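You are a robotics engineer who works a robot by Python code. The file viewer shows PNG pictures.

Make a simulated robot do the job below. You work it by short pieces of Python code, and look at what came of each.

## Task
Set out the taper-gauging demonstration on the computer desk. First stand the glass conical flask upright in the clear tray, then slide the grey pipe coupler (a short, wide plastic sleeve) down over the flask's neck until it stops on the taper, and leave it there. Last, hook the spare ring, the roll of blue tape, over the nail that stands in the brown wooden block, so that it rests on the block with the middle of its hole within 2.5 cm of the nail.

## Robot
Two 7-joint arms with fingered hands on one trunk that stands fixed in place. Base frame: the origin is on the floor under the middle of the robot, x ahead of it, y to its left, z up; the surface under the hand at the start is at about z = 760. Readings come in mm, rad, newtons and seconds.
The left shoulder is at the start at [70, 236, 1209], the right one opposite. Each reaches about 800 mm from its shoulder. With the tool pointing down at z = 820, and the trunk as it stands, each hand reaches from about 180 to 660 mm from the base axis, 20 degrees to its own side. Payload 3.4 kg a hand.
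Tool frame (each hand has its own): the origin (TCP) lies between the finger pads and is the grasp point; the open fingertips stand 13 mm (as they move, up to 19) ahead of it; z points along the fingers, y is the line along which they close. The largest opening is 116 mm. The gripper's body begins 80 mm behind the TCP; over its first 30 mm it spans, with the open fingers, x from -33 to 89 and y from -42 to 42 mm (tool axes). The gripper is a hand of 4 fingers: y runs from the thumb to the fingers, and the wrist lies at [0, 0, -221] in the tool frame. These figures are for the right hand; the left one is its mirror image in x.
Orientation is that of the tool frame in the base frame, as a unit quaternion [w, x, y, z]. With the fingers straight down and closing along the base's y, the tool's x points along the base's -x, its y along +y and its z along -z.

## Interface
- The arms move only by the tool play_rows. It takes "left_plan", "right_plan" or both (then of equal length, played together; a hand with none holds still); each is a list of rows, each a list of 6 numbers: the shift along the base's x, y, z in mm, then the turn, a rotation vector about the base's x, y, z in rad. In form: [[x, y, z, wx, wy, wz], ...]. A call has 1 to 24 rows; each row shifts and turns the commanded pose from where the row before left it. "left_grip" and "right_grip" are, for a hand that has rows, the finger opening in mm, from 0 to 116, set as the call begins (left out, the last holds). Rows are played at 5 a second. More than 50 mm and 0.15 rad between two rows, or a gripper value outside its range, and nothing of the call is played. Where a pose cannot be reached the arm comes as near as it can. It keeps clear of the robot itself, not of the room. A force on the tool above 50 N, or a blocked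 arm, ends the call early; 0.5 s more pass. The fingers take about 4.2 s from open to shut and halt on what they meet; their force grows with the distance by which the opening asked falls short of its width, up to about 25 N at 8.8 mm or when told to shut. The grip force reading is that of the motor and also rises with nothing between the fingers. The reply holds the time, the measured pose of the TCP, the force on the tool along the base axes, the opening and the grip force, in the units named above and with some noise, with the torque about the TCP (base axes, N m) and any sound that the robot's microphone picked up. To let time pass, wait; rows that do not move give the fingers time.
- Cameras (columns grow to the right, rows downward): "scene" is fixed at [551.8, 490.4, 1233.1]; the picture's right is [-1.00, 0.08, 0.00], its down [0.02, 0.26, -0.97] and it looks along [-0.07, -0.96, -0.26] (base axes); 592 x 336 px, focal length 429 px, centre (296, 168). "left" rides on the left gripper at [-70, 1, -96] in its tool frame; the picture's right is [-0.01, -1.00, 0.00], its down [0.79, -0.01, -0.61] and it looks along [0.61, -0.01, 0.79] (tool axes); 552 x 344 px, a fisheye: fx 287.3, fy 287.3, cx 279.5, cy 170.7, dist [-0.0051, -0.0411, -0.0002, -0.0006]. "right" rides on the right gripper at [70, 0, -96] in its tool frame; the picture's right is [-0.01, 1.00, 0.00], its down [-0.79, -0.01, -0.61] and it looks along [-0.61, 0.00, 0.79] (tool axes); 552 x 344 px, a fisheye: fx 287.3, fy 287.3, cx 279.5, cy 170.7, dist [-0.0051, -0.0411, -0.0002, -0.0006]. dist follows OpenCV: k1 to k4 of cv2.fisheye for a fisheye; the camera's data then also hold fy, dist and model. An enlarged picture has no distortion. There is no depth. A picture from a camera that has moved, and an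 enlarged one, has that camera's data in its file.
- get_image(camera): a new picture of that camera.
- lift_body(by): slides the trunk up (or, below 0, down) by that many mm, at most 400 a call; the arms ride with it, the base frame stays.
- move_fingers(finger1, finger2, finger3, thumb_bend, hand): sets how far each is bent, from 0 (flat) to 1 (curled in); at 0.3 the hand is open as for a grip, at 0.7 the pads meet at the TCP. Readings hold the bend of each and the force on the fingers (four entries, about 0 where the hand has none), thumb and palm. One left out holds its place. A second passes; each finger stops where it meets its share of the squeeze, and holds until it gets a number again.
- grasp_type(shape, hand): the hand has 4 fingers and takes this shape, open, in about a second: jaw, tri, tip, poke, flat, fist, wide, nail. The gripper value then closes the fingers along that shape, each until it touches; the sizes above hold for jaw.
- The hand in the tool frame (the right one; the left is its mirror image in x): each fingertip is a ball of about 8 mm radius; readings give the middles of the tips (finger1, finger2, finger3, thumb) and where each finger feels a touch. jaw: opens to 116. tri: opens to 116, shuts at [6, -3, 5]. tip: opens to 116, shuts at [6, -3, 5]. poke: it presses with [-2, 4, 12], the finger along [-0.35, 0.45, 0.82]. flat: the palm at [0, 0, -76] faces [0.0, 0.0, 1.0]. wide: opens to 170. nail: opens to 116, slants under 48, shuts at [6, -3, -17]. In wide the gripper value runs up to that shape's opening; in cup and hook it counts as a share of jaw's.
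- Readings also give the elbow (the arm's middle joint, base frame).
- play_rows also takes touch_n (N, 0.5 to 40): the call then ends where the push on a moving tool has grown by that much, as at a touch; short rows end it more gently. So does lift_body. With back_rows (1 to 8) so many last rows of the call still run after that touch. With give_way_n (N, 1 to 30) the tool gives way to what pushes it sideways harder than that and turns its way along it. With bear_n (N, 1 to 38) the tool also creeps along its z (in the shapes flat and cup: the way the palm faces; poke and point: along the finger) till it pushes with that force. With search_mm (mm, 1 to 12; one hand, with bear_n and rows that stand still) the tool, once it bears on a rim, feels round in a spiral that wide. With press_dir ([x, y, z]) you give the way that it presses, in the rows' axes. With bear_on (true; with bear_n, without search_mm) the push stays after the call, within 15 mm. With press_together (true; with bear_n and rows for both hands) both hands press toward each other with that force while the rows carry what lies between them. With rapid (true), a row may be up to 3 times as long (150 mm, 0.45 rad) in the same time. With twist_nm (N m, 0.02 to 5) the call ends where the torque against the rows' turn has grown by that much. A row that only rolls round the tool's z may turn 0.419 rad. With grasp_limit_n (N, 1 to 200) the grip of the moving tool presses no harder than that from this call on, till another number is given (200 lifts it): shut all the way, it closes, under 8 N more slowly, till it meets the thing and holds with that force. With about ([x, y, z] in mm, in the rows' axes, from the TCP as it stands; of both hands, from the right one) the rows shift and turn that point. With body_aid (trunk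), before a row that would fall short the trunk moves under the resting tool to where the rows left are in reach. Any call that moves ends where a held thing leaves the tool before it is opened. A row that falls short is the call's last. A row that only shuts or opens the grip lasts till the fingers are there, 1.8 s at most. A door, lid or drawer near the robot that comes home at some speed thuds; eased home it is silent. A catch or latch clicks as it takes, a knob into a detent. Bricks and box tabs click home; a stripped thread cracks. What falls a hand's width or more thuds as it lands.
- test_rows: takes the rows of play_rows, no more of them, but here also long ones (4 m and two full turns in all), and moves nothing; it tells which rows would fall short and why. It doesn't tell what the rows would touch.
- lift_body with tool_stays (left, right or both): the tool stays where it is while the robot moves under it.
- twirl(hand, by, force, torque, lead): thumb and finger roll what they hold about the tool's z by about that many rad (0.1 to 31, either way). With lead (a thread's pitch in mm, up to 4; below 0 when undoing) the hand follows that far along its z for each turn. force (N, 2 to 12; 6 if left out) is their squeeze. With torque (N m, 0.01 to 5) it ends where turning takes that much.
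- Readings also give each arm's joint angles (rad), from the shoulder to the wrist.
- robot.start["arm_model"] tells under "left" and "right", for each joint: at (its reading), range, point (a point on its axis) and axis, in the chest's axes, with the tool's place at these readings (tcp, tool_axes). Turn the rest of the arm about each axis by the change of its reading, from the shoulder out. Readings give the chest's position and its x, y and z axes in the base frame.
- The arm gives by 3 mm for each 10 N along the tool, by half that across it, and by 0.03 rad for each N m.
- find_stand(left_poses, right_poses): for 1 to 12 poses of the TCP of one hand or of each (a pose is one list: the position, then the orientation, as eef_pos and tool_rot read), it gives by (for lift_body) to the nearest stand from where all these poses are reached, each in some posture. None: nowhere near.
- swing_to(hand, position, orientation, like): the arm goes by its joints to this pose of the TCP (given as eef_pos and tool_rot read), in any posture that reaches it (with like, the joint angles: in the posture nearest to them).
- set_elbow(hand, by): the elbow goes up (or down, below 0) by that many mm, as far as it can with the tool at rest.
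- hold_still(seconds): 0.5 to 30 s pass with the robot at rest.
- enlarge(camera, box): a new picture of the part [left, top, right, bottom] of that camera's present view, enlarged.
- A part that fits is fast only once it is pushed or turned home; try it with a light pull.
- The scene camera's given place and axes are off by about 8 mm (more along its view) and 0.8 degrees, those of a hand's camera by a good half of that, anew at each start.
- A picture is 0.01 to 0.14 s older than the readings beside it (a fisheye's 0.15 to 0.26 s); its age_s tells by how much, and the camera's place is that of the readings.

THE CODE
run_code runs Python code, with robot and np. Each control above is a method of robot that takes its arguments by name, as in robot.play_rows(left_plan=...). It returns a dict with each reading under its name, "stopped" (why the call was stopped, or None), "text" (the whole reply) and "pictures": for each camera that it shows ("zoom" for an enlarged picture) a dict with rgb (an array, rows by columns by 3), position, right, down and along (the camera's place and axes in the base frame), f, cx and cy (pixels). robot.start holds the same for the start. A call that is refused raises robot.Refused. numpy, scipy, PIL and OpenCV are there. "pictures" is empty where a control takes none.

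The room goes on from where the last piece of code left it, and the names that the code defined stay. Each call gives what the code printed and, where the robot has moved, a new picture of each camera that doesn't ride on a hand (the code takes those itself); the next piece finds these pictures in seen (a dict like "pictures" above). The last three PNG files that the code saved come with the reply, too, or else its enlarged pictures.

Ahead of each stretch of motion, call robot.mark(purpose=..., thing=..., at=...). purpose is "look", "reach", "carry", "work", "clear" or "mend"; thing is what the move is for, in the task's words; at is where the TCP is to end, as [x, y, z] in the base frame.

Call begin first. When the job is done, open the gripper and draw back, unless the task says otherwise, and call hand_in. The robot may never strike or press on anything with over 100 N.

Request:
begin()

```text
The code runs in /workdir/runs/start0.
t: 0.0
left_eef_pos: [469.3, -82.9, 1250.4]
left_tool_rot: [0.0, -0.001, 1.0, 0.0]
left_wrist_force: [-0.7, 0.2, 0.1]
left_ft_torque: [0.02, -0.01, -0.06]
left_gripper_width: 115.9
left_grasp_force: 0.0
left_shape: jaw
left_bend: [0.3, 0.3, 0.3, 0.3]
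left_finger forces: [0.0, 0.0, 0.0, 0.0, 0.1, 0.1]
left_fingertips: [[-19.5, 65.8, 5.5], [19.1, 65.8, 4.6], [19.3, -66.6, 4.5], [-19.1, -65.5, 5.3]]
left_joint angles: [2.142, -0.298, -1.522, 0.55, -1.161, 1.958, -0.625]
left_elbow: [278.9, 129.2, 1346.6]
right_eef_pos: [333.1, -472.1, 1066.7]
right_tool_rot: [-0.001, -0.001, 1.0, 0.001]
right_wrist_force: [0.3, 0.2, -0.6]
right_ft_torque: [0.01, 0.04, 0.01]
right_gripper_width: 116.0
right_grasp_force: 0.1
right_shape: jaw
right_bend: [0.3, 0.3, 0.3, 0.3]
right_finger forces: [0.1, 0.1, 0.0, 0.0, 0.0, 0.1]
right_fingertips: [[18.9, 66.0, 5.9], [-18.6, 66.0, 5.0], [-18.8, -66.1, 5.3], [18.4, -65.0, 4.8]]
right_joint angles: [0.206, 2.435, -0.536, 2.004, -0.815, 1.107, 1.48]
right_elbow: [53.8, -426.1, 1407.1]
trunk travel left (down, up): [-716.0, 224.0]
chest position: [3.0, -2.3, 1208.3]
chest axes: [[1.0, 0.0004, -0.0021], [-0.0004, 1.0, 0.002], [0.0021, -0.002, 1.0]]
at 0 s; pictures: scene
```

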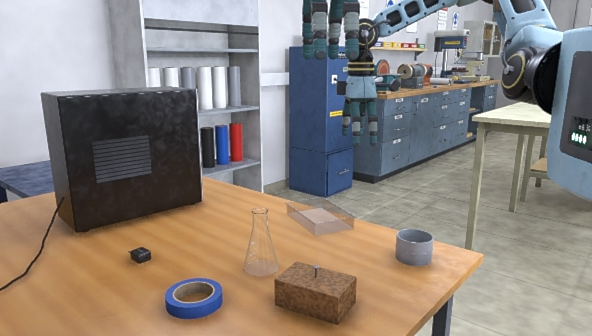

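```python
from PIL import Image
import json
print(robot.start.keys())
print({k:v for k,v in robot.start['pictures']['scene'].items() if k!='rgb'})
print(robot.start['arm_model'])
def save(p,name,s=1):
    im=Image.fromarray(p['rgb'].astype(np.uint8))
    if s!=1: im=im.resize((int(im.width*s),int(im.height*s)),Image.LANCZOS)
    im.save(name)
S0=robot.get_image(camera='scene')['pictures']['scene']
save(S0,'scene.png',2.5)
L0=robot.get_image(camera='left')['pictures']['left']
R0=robot.get_image(camera='right')['pictures']['right']
save(L0,'l.png',2);save(R0,'r.png',2)
for p in (L0,R0): print({k:v for k,v in p.items() if k!='rgb'})
```

```text
dict_keys(['stopped', 'text', 't', 'left_eef_pos', 'left_tool_rot', 'left_wrist_force', 'left_ft_torque', 'left_gripper_width', 'left_grasp_force', 'left_shape', 'left_bend', 'left_finger forces', 'left_fingertips', 'left_joint angles', 'left_elbow', 'right_eef_pos', 'right_tool_rot', 'right_wrist_force', 'right_ft_torque', 'right_gripper_width', 'right_grasp_force', 'right_shape', 'right_bend', 'right_finger forces', 'right_fingertips', 'right_joint angles', 'right_elbow', 'trunk travel left (down, up)', 'chest position', 'chest axes', 'pictures', 'arm_model'])
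{'position': array([ 551.8,  490.4, 1233.1]), 'right': array([-0.9971,  0.0762,  0.    ]), 'down': array([ 0.0196,  0.2572, -0.9662]), 'along': array([-0.0736, -0.9634, -0.2579]), 'f': 429.3, 'cx': 296.0, 'cy': 168.0, 'age_s': 0.037}
{'left': {'at': [2.14187, -0.29775, -1.52105, 0.55013, -1.16047, 1.95826, -0.62518], 'range': [[-1.15192, 2.96706], [-0.40143, 2.56563], [-2.56563, 2.56563], [0.03491, 2.51327], [-2.86234, 2.86234], [-2.00713, 2.00713], [-3.00197, 3.00197]], 'point': [[67.4, 171.6, -0.1], [67.4, 238.5, -0.2], [133.4, 214.5, 42.4], [279.3, 131.1, 138.4], [350.6, 77.4, 186.1], [462.5, -77.1, 265.0], [462.7, -77.3, 210.0]], 'axis': [[0.0, -1.0, 0.002], [-0.5423, 0.0017, 0.8402], [-0.8032, 0.2924, -0.519], [0.5294, -0.0492, -0.8469], [-0.5419, 0.7485, -0.3822], [0.8097, 0.5868, 0.001], [-0.0036, 0.0032, 1.0]], 'slides': [False, False, False, False, False, False, False], 'tcp': [463.3, -77.8, 43.6], 'tool_axes': [[-1.0, -0.0019, -0.0036], [-0.0019, 1.0, -0.0032], [0.0036, -0.0032, -1.0]]}, 'right': {'at': [0.20543, 2.43543, -0.53582, 2.00294, -0.81524, 1.10602, 1.48021], 'range': [[-1.15192, 2.96706], [-0.40143, 2.56563], [-2.56563, 2.56563], [0.03491, 2.51327], [-2.86234, 2.86234], [-2.00713, 2.00713], [-3.00197, 3.00197]], 'point': [[67.4, -166.8, 0.6], [67.4, -233.7, 0.7], [54.6, -286.8, 61.9], [50.7, -421.9, 200.5], [144.1, -451.4, 174.9], [328.1, -468.3, 83.0], [328.3, -468.5, 28.0]], 'axis': [[0.0, -1.0, 0.002], [-0.9785, -0.0004, -0.206], [-0.1568, -0.6474, 0.7458], [0.3847, 0.6555, 0.6499], [0.8917, -0.0819, -0.4452], [0.0901, 0.9959, -0.0028], [0.0031, -0.0031, -1.0]], 'slides': [False, False, False, False, False, False, False], 'tcp': [328.8, -469.0, -138.4], 'tool_axes': [[-1.0, -0.0005, -0.0031], [-0.0005, 1.0, -0.0031], [0.0031, -0.0031, -1.0]]}}
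{'position': array([ 537.1,  -79.1, 1345.8]), 'right': array([ 1.200e-02, -9.999e-01, -6.000e-04]), 'down': array([-0.7932, -0.0099,  0.6089]), 'along': array([-0.6088, -0.0068, -0.7932]), 'f': 287.3, 'cx': 279.5, 'cy': 170.7, 'fy': 287.3, 'dist': array([-0.0051, -0.0411, -0.0002, -0.0006]), 'model': 'fisheye', 'age_s': 0.241}
{'position': array([ 264.1, -472.2, 1164.7]), 'right': array([0.0083, 1.    , 0.0011]), 'down': array([ 0.7956, -0.0072,  0.6058]), 'along': array([ 0.6058, -0.0042, -0.7956]), 'f': 287.3, 'cx': 279.5, 'cy': 170.7, 'fy': 287.3, 'dist': array([-0.0051, -0.0411, -0.0002, -0.0006]), 'model': 'fisheye', 'age_s': 0.227}
at 0 s; pictures: scene.png, l.png, r.png
```

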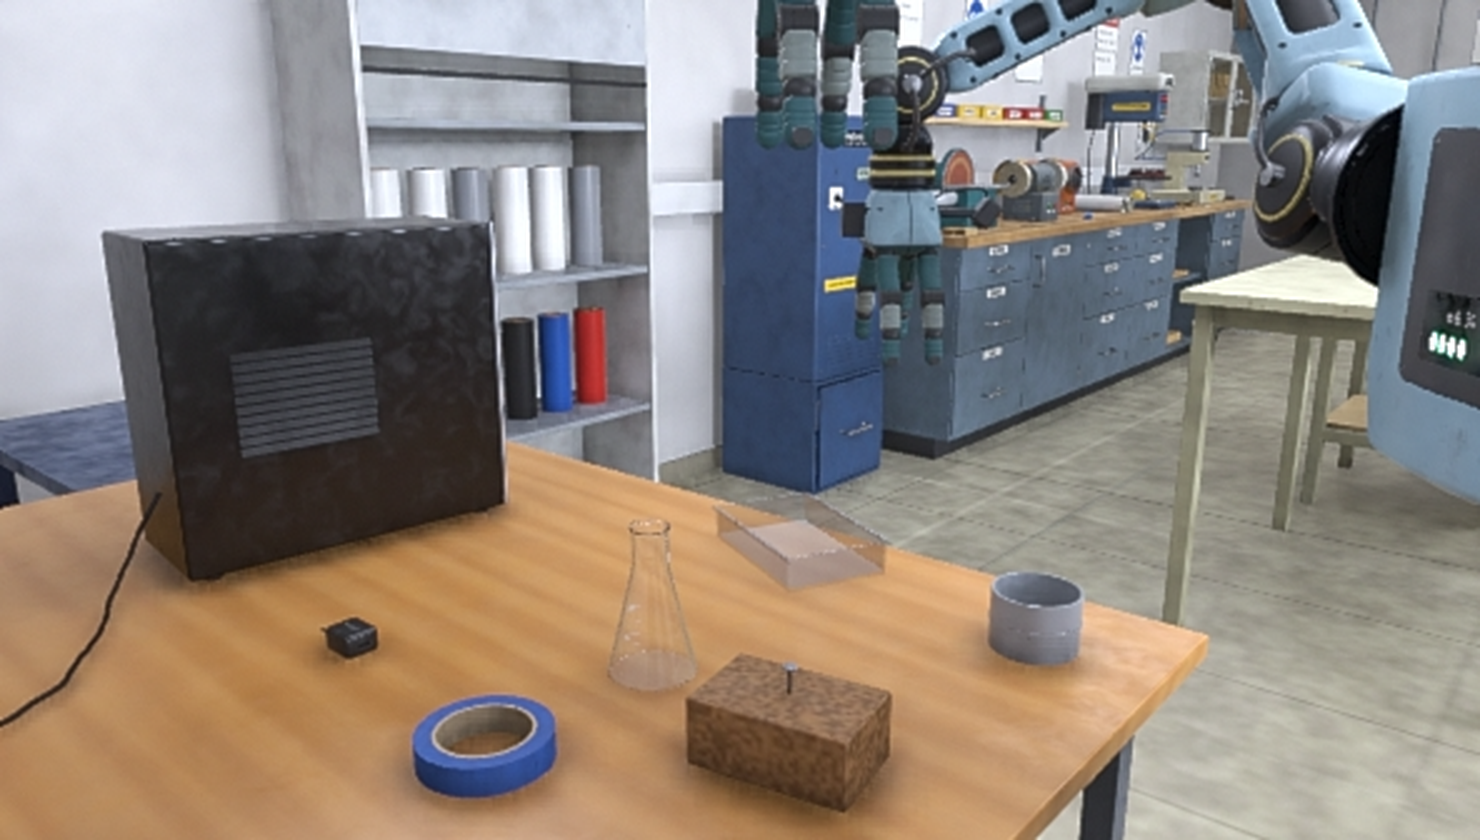

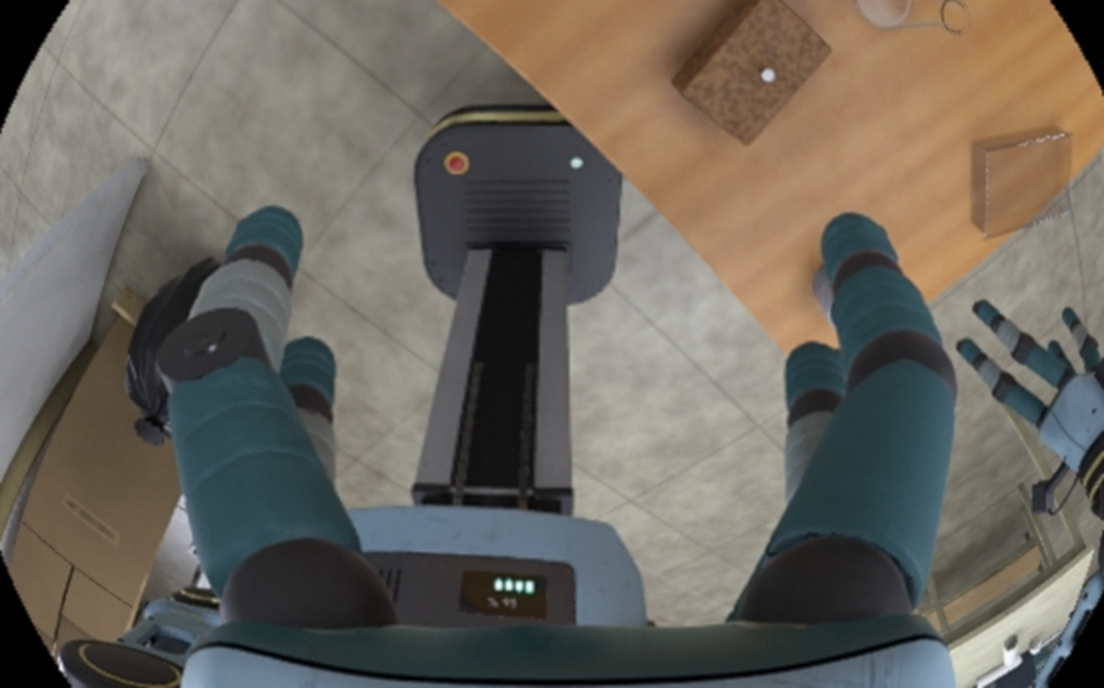

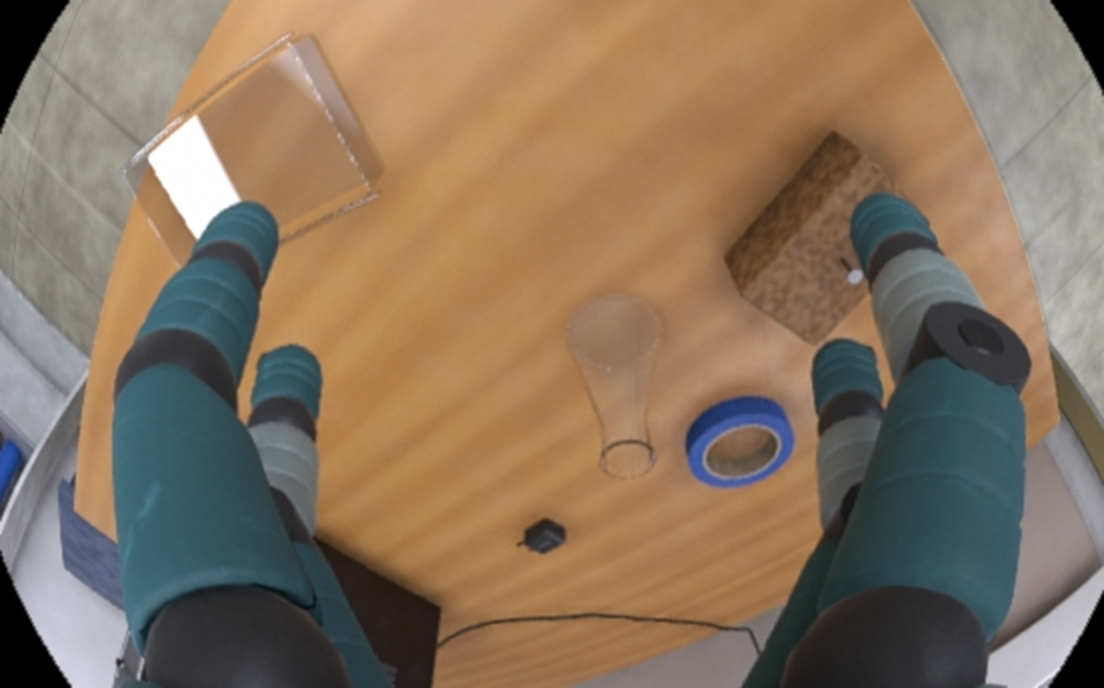

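```python
import cv2
from scipy.spatial.transform import Rotation as Rot
from scipy.optimize import least_squares
def ray(p,u,v):
    if p.get('model')=='fisheye':
        K=np.array([[p['f'],0,p['cx']],[0,p['fy'],p['cy']],[0,0,1]])
        xd=(u-p['cx'])/p['f'];yd=(v-p['cy'])/p['fy'];td=np.hypot(xd,yd);k=p['dist'];t=td
        for i in range(30):
            t-= (t*(1+k[0]*t**2+k[1]*t**4+k[2]*t**6+k[3]*t**8)-td)/(1+3*k[0]*t**2+5*k[1]*t**4+7*k[2]*t**6+9*k[3]*t**8)
        s=np.sin(t)/max(td,1e-9);d=np.array([xd*s,yd*s,np.cos(t)])
    else:
        d=np.array([(u-p['cx'])/p['f'],(v-p['cy'])/p['f'],1])
    d=d[0]*np.array(p['right'])+d[1]*np.array(p['down'])+d[2]*np.array(p['along'])
    return np.array(p['position'],float),d/np.linalg.norm(d)
def proj(p,X):
    X=np.atleast_2d(X)-np.array(p['position'])
    x=X@np.array(p['right']);y=X@np.array(p['down']);z=X@np.array(p['along'])
    if p.get('model')=='fisheye':
        r=np.hypot(x,y);t=np.arctan2(r,z);k=p['dist']
        td=t*(1+k[0]*t**2+k[1]*t**4+k[2]*t**6+k[3]*t**8)
        return np.c_[p['cx']+p['f']*td*x/r,p['cy']+p['fy']*td*y/r]
    return np.c_[p['cx']+p['f']*x/z,p['cy']+p['f']*y/z]
def onz(p,u,v,z):
    o,d=ray(p,u,v);return o+d*(z-o[2])/d[2]
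def tri(*obs):
    A=np.zeros((3,3));b=np.zeros(3);rs=[]
    for p,u,v in obs:
        o,d=ray(p,u,v);M=np.eye(3)-np.outer(d,d);A+=M;b+=M@o;rs.append((o,M))
    X=np.linalg.solve(A,b)
    return X,[np.linalg.norm(M@(X-o)) for o,M in rs]
np.set_printoptions(precision=2,suppress=True)
def zoom(cam,box,name=None,s=1):
    p=robot.enlarge(camera=cam,box=box)['pictures']['zoom']
    if name: save(p,name,s)
    return p
Zf=zoom('scene',[220,195,310,285],'a.png',2)
Zt=zoom('scene',[275,180,365,245],'b.png',2)
Zc=zoom('scene',[380,220,450,275],'c.png',2)
for p in (Zf,Zt,Zc): print(p['rgb'].shape,{k:v for k,v in p.items() if k!='rgb'})
```

```text
(336, 592, 3) {'position': array([ 551.8,  490.4, 1233.1]), 'right': array([-1.  ,  0.08,  0.  ]), 'down': array([ 0.02,  0.26, -0.97]), 'along': array([-0.07, -0.96, -0.26]), 'f': 1602.8, 'cx': 411.7, 'cy': -100.8, 'age_s': 0.037}
(336, 592, 3) {'position': array([ 551.8,  490.4, 1233.1]), 'right': array([-1.  ,  0.08,  0.  ]), 'down': array([ 0.02,  0.26, -0.97]), 'along': array([-0.07, -0.96, -0.26]), 'f': 2219.2, 'cx': 171.9, 'cy': -62.0, 'age_s': 0.037}
(336, 592, 3) {'position': array([ 551.8,  490.4, 1233.1]), 'right': array([-1.  ,  0.08,  0.  ]), 'down': array([ 0.02,  0.26, -0.97]), 'along': array([-0.07, -0.96, -0.26]), 'f': 2622.7, 'cx': -431.0, 'cy': -317.7, 'age_s': 0.037}
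at 0 s; pictures: a.png, b.png, c.png
```

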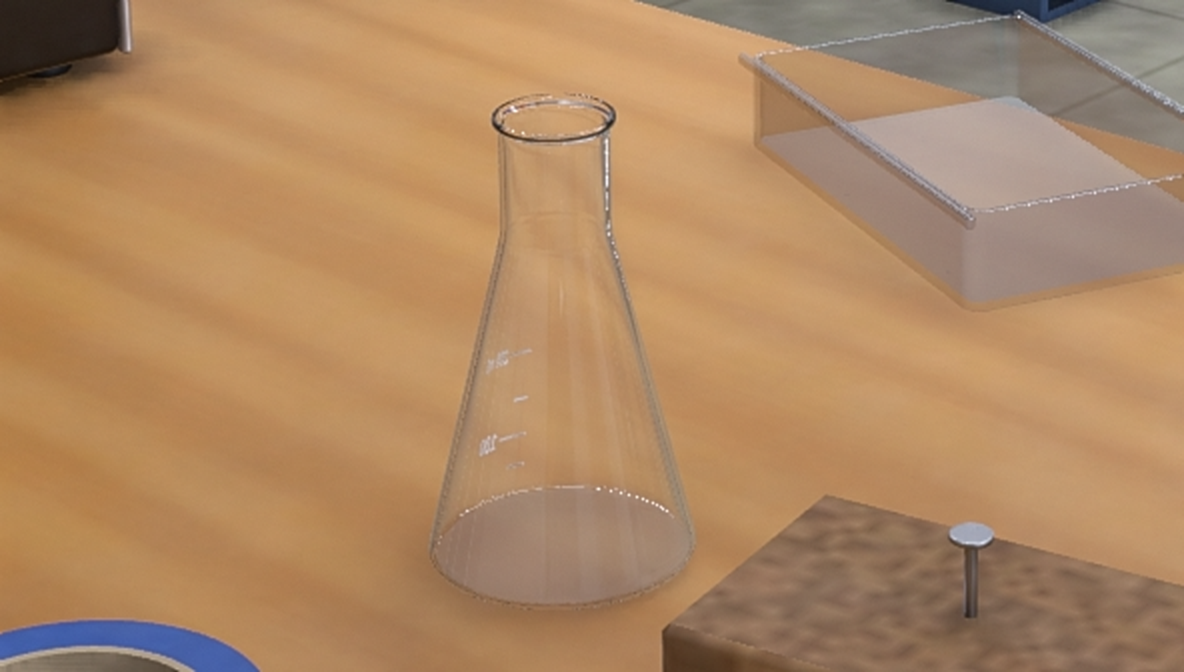

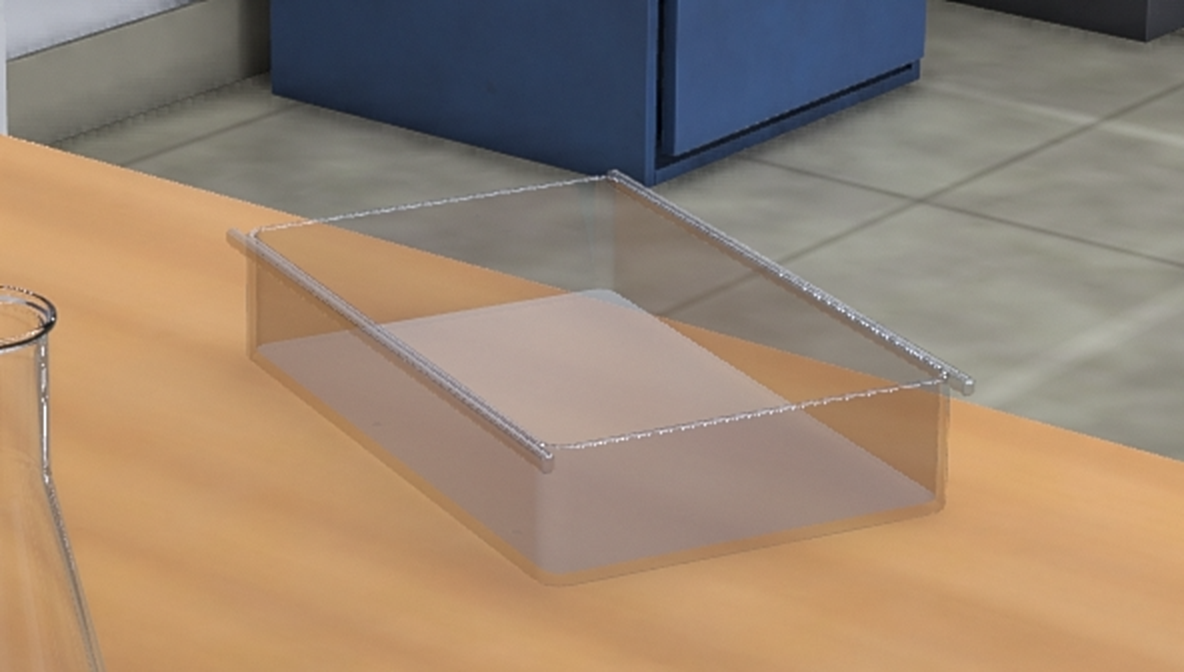

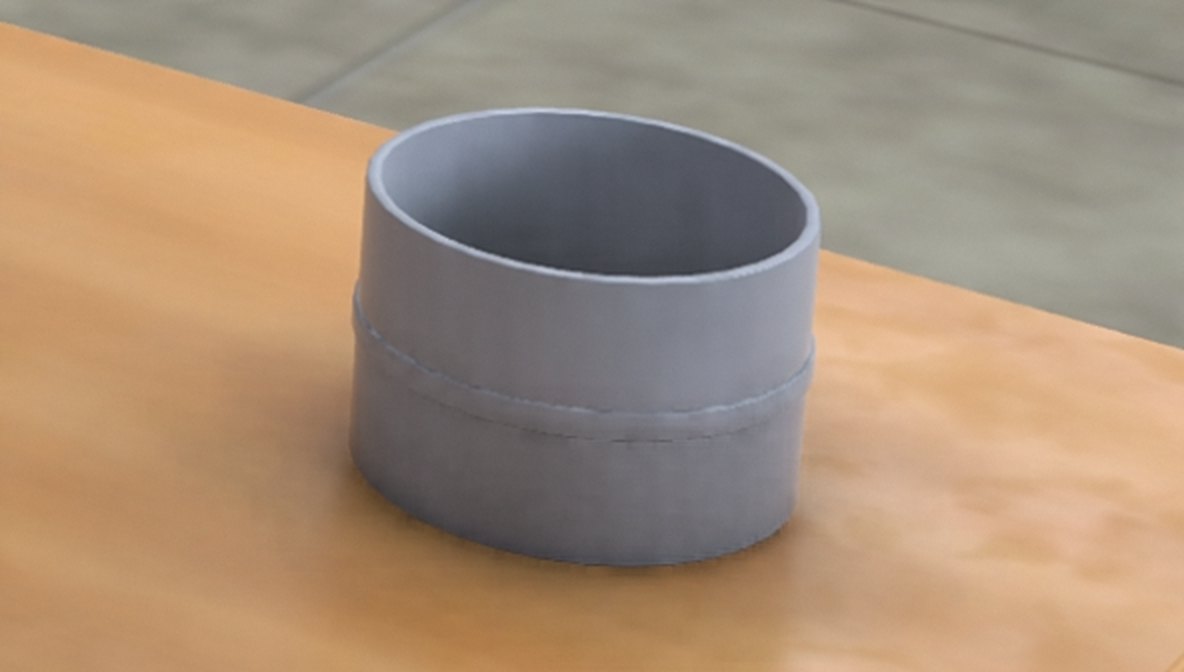

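```python
Zp=zoom('scene',[150,268,240,325],'a.png',2)
Zb=zoom('scene',[265,255,365,328],'b.png',2)
Rf=zoom('right',[255,125,365,250],'c.png',2)
print({k:v for k,v in Rf.items() if k!='rgb'},Rf['rgb'].shape)
```

```text
{'position': array([ 264.1, -472.2, 1164.7]), 'right': array([0.01, 1.  , 0.  ]), 'down': array([ 0.8 , -0.01,  0.61]), 'along': array([ 0.61, -0.  , -0.8 ]), 'f': 1204.4, 'cx': 138.4, 'cy': 199.2, 'age_s': 0.227} (552, 552, 3)
at 0 s; pictures: a.png, b.png, c.png
```

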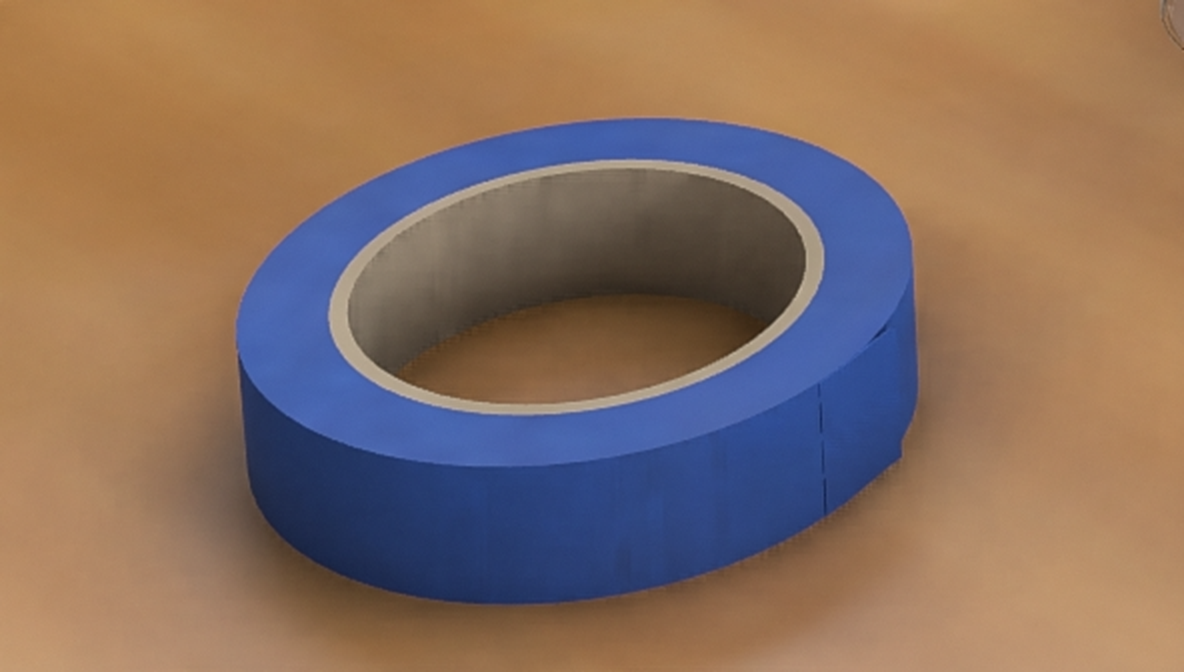

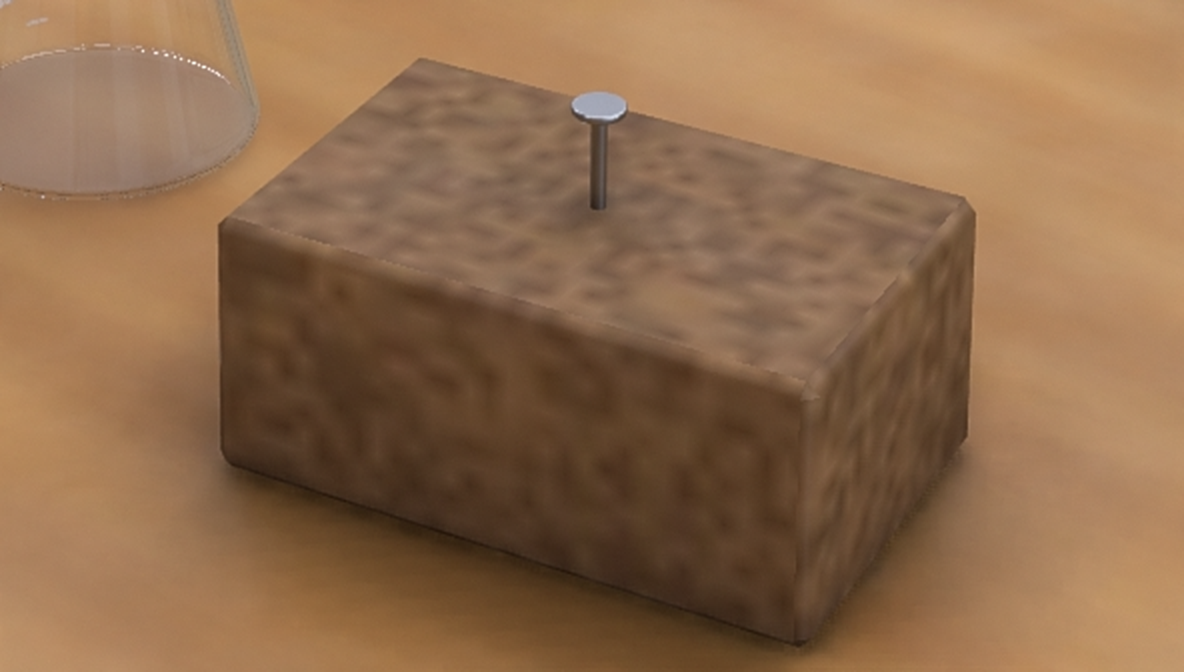

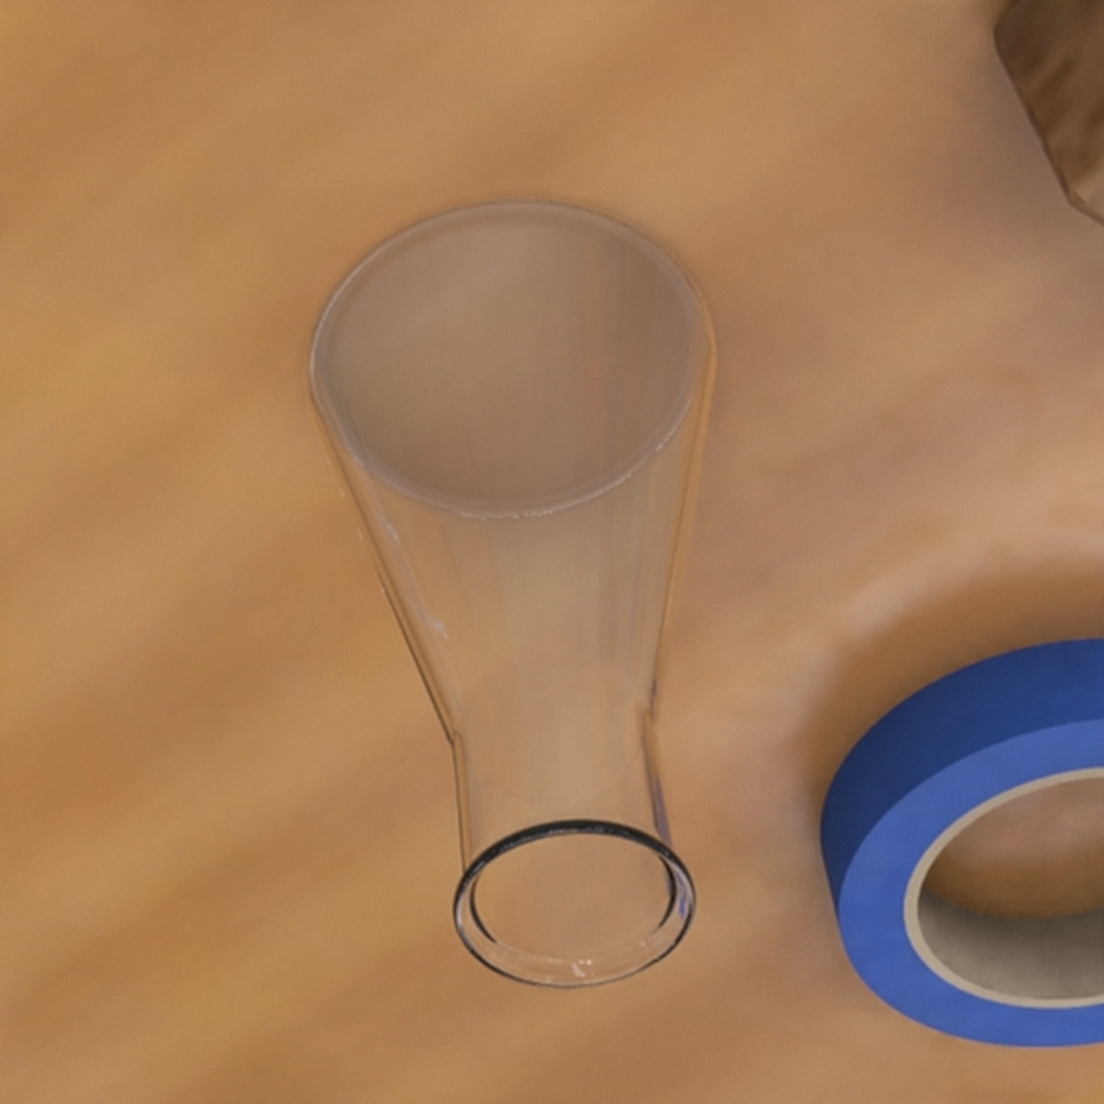

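```python
Rt=zoom('right',[50,5,210,150],'a.png',2)
Rp=zoom('right',[330,55,470,255],'b.png',2)
Lb=zoom('left',[325,0,500,85],'c.png',2)
```

```text
at 0 s; pictures: a.png, b.png, c.png
```

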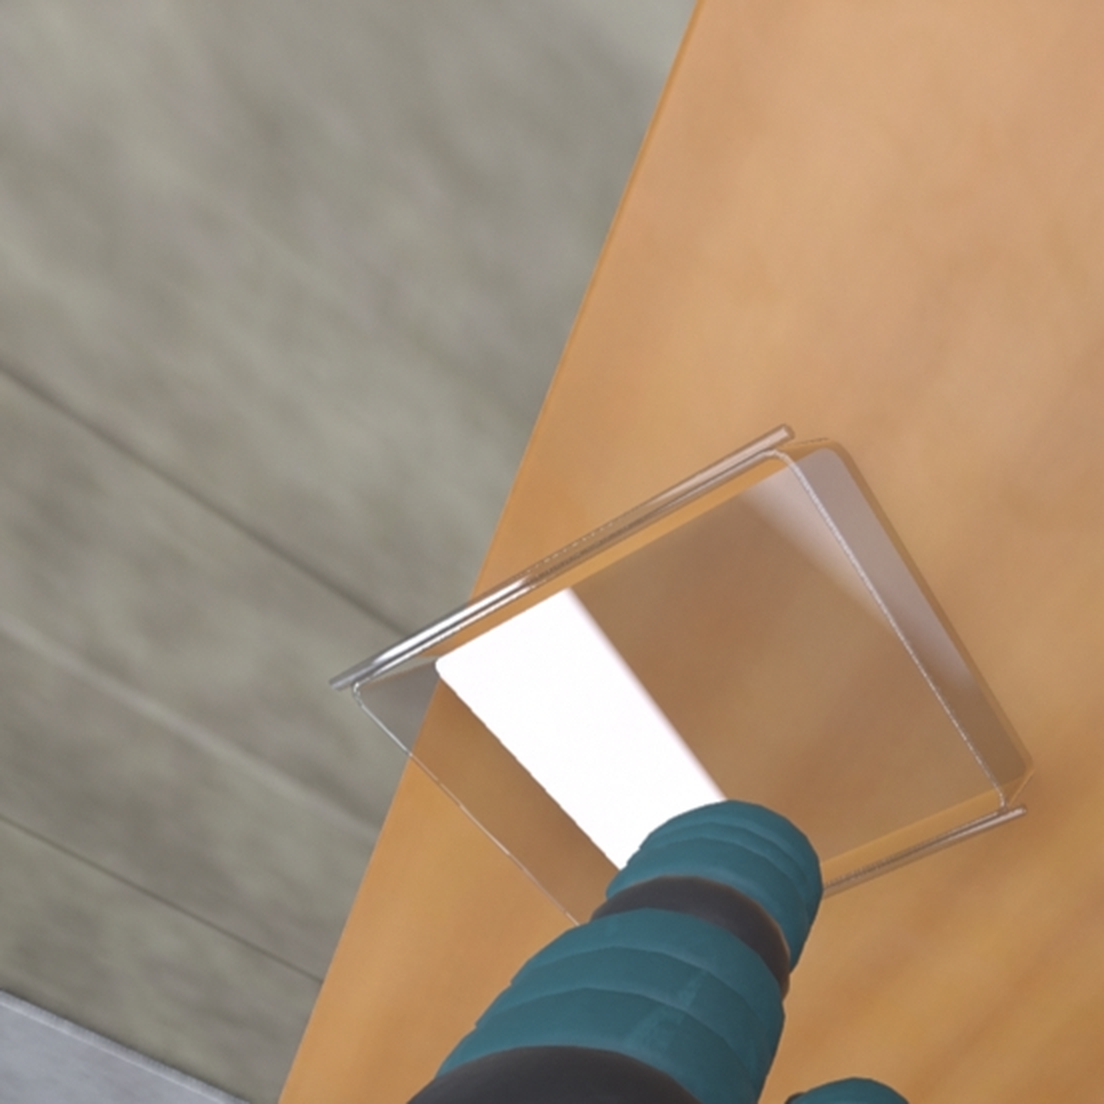

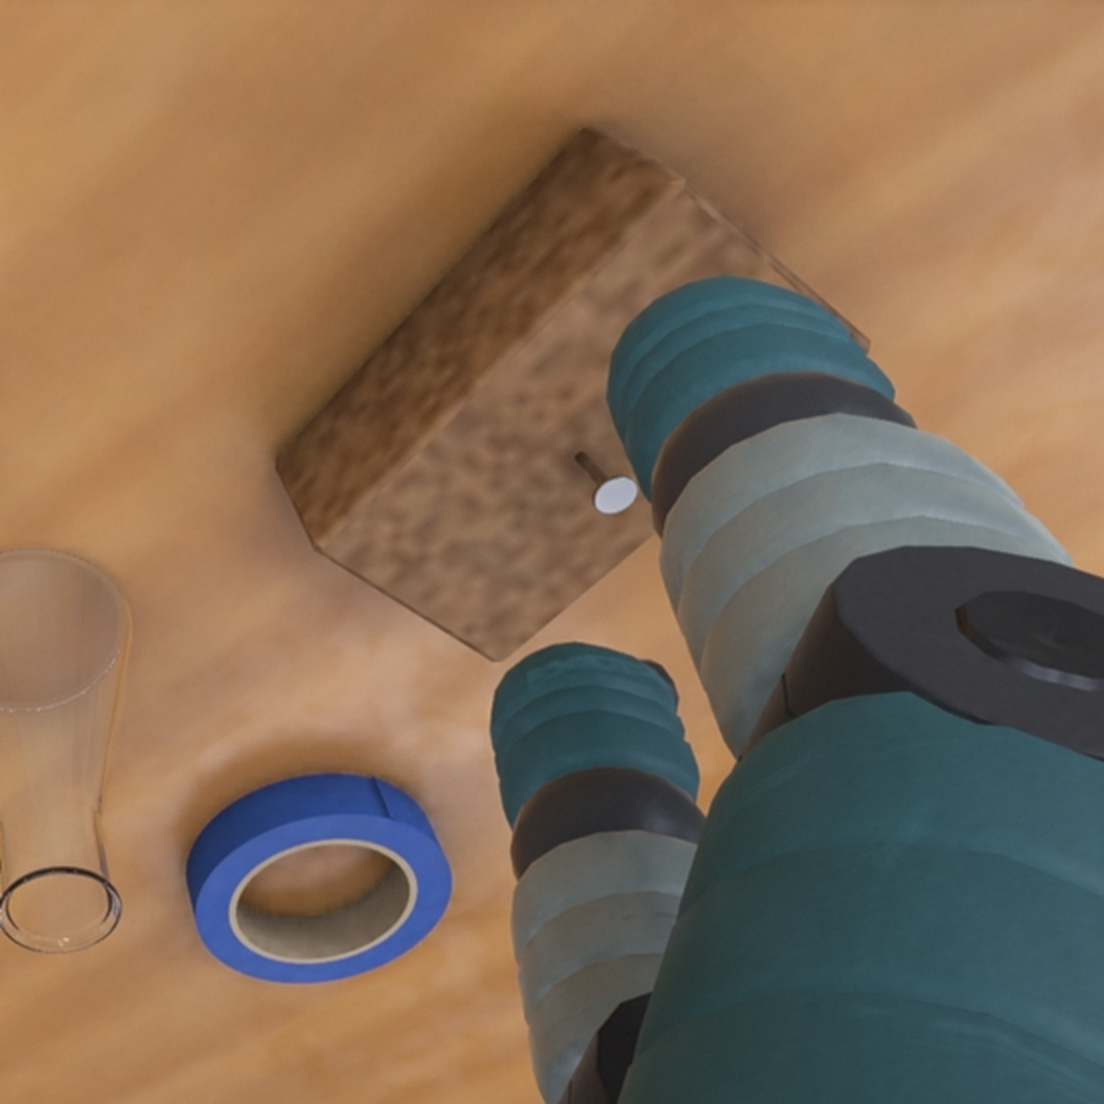

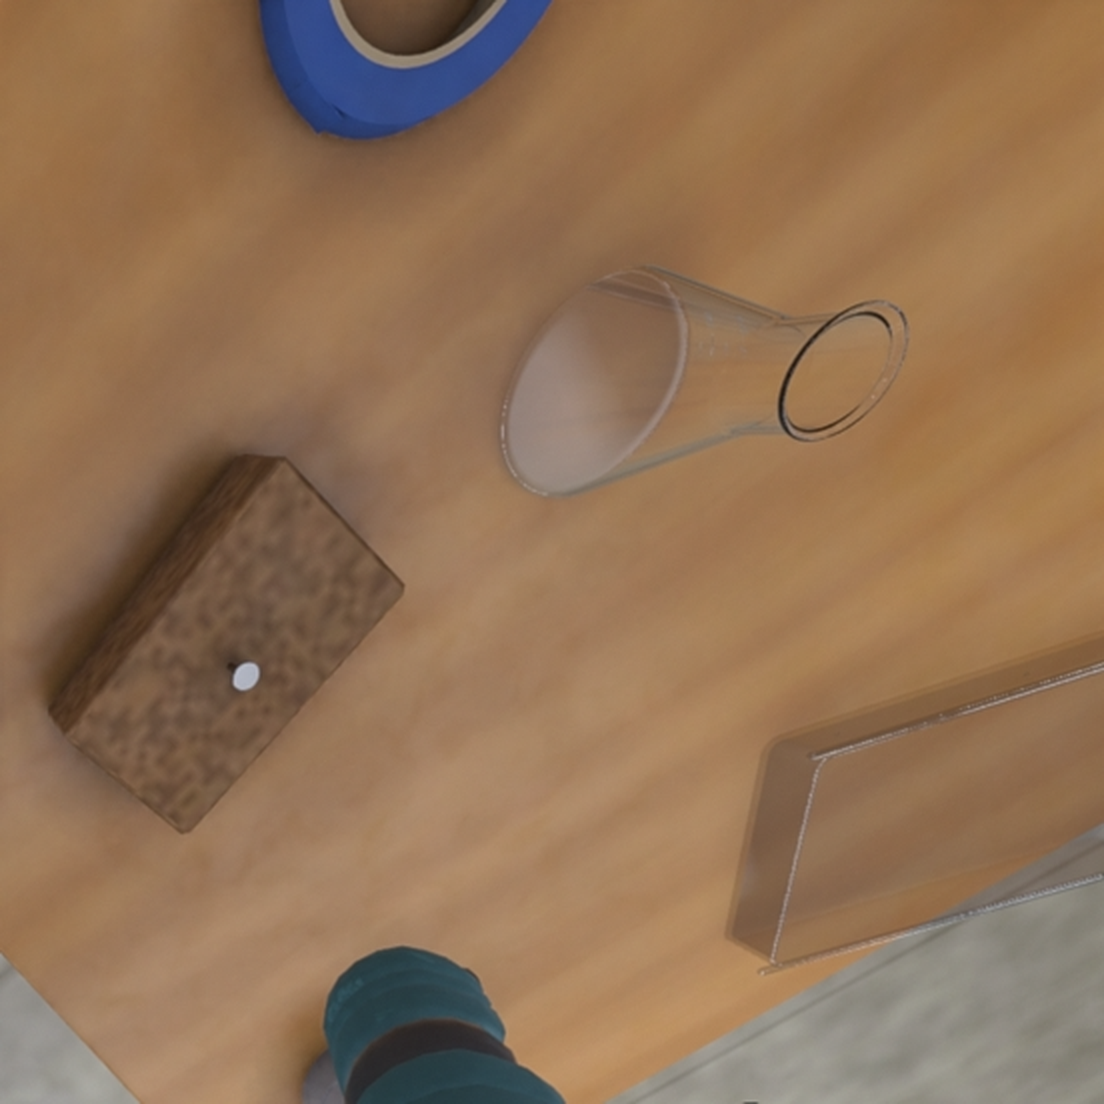

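```python
def o(p,u,v): return (p,u/2,v/2)
pts={
'nailhead':[o(Zb,599,105),o(Rp,615,495),o(Lb,246,676)],
'nailbase':[o(Zb,598,208),o(Rp,580,457),o(Lb,232,667)],
'flasktop':[o(Zf,554,117),o(Rf,575,903),o(Lb,844,370)],
'flaskbot':[o(Zf,563,547),o(Rf,513,358),o(Lb,595,381)],
'blk_top_far':[o(Zb,421,59),o(Rp,320,548),o(Lb,404,586)],
'blk_top_left':[o(Zb,224,219),o(Rp,497,660),o(Lb,284,458)],
'blk_top_right':[o(Zb,968,200),o(Rp,683,182),o(Lb,185,832)],
'blk_top_near':[o(Zb,808,385),o(Rp,868,348),o(Lb,68,735)],
'blk_bot_left':[o(Zb,225,461),o(Lb,240,456)],
'blk_bot_near':[o(Zb,801,644),o(Lb,50,710)],
'tray_top_near':[o(Zt,548,447),o(Rt,1003,803),o(Lb,821,760)],
'tray_top_right':[o(Zt,945,378),o(Rt,778,452),o(Lb,775,963)],
'tray_top_far':[o(Zt,610,177),o(Rt,354,690)],
'tray_bot_near':[o(Zt,550,585),o(Rt,1034,772),o(Lb,772,742)],
'tray_bot_right':[o(Zt,944,508),o(Rt,835,440),o(Lb,727,937)],
'tray_bot_far':[o(Zt,606,290),o(Rt,436,660)],
'tapetop':[o(Zp,577,287),o(Rp,323,901)],
}
for k,v in pts.items():
    X,e=tri(*v);print(k,X,np.round(e,1), [tri(v[i],v[j])[0] for i in range(len(v)) for j in range(i)] if len(v)>2 else '')
```

```text
nailhead [ 454.87 -263.3   837.77] [5.1 4.1 6.2] [array([ 456.8 , -257.  ,  835.66]), array([ 452.98, -274.1 ,  826.49]), array([ 453.11, -265.21,  846.24])]
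nailbase [ 454.82 -263.8   813.78] [5.5 4.4 6.9] [array([ 456.76, -257.2 ,  811.56]), array([ 452.71, -275.61,  801.05]), array([ 452.96, -265.92,  823.52])]
flasktop [ 564.58 -426.58  897.34] [7.5 5.8 5. ] [array([ 567.35, -423.81,  895.14]), array([ 563.32, -443.23,  883.11]), array([ 562.09, -426.03,  906.19])]
flaskbot [ 565.26 -426.5   751.36] [5.2 3.5 5.4] [array([ 566.2 , -423.12,  749.55]), array([ 564.76, -440.6 ,  738.19]), array([ 563.33, -425.99,  760.44])]
blk_top_far [ 488.56 -337.32  811.61] [5.  3.5 5.5] [array([ 489.9 , -332.97,  809.62]), array([ 486.69, -349.19,  799.96]), array([ 487.3 , -338.12,  819.87])]
blk_top_left [ 535.4  -266.41  813.17] [5.4 4.2 6.2] [array([ 537.07, -260.72,  811.53]), array([ 534.74, -277.55,  800.66]), array([ 533.15, -268.21,  822.36])]
blk_top_right [ 373.83 -261.13  811.46] [4.2 5.3 5.5] [array([ 374.43, -255.79,  809.85]), array([ 372.67, -269.95,  802.88]), array([ 372.51, -262.57,  818.13])]
blk_top_near [ 421.48 -189.79  813.68] [4.4 5.4 6.2] [array([ 422.39, -183.03,  812.57]), array([ 420.62, -198.26,  803.89]), array([ 419.99, -192.28,  821.19])]
blk_bot_left [ 535.13 -276.96  741.98] [0.3 0.3] 
blk_bot_near [ 420.47 -199.21  744.27] [0.7 0.7] 
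tray_top_near [ 411.87 -611.58  782.04] [3.3 3.3 4.4] [array([ 414.4 , -612.49,  779.41]), array([ 408.96, -619.31,  775.92]), array([ 410.43, -607.64,  790.79])]
tray_top_right [ 292.14 -663.02  776.62] [2.7 1.5 3.8] [array([ 293.8 , -664.6 ,  774.14]), array([ 290.44, -665.92,  774.53]), array([ 292.02, -658.45,  784.11])]
tray_top_far [ 366.7  -855.8   773.27] [4.4 4.4] 
tray_bot_near [ 412.26 -609.83  744.46] [4.6 3.8 5.4] [array([ 414.54, -609.21,  741.22]), array([ 407.78, -625.69,  732.63]), array([ 411.15, -604.75,  757.06])]
tray_bot_right [ 292.05 -660.02  738.28] [2.3 1.  3.1] [array([ 293.32, -660.78,  736.28]), array([ 290.41, -663.8 ,  735.73]), array([ 291.98, -656.25,  744.98])]
tray_bot_far [ 366.67 -853.04  734.72] [3. 3.] 
tapetop [ 699.37 -282.44  778.8 ] [4.7 4.7]
at 0 s; pictures: none, as the robot has not moved
```

```python
Zl=zoom('scene',[285,10,380,66],'a.png',2)
Zr=zoom('scene',[315,95,405,150],'b.png',2)
Lc=zoom('left',[380,110,450,185],'c.png',2)
st=robot.start
def Rm(q): return Rot.from_quat([q[1],q[2],q[3],q[0]]).as_matrix()
for h,p in (('left',Zl),('right',Zr)):
    P=np.array(st[h+'_eef_pos'])+np.array(st[h+'_fingertips'])@Rm(st[h+'_tool_rot']).T
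    print(h,P,proj(p,P)*2)
```

```text
left [[ 488.67  -17.06 1244.9 ]
 [ 450.07  -17.14 1245.8 ]
 [ 450.13 -149.54 1245.9 ]
 [ 488.53 -148.36 1245.1 ]] [[409.02 392.37]
 [809.63 383.35]
 [590.65 410.7 ]
 [274.35 416.93]]
right [[ 314.06 -406.13 1060.97]
 [ 351.56 -406.05 1061.79]
 [ 352.02 -538.15 1061.23]
 [ 314.82 -537.13 1061.81]] [[766.24 501.35]
 [556.83 499.81]
 [413.63 380.42]
 [598.13 376.1 ]]
at 0 s; pictures: a.png, b.png, c.png
```

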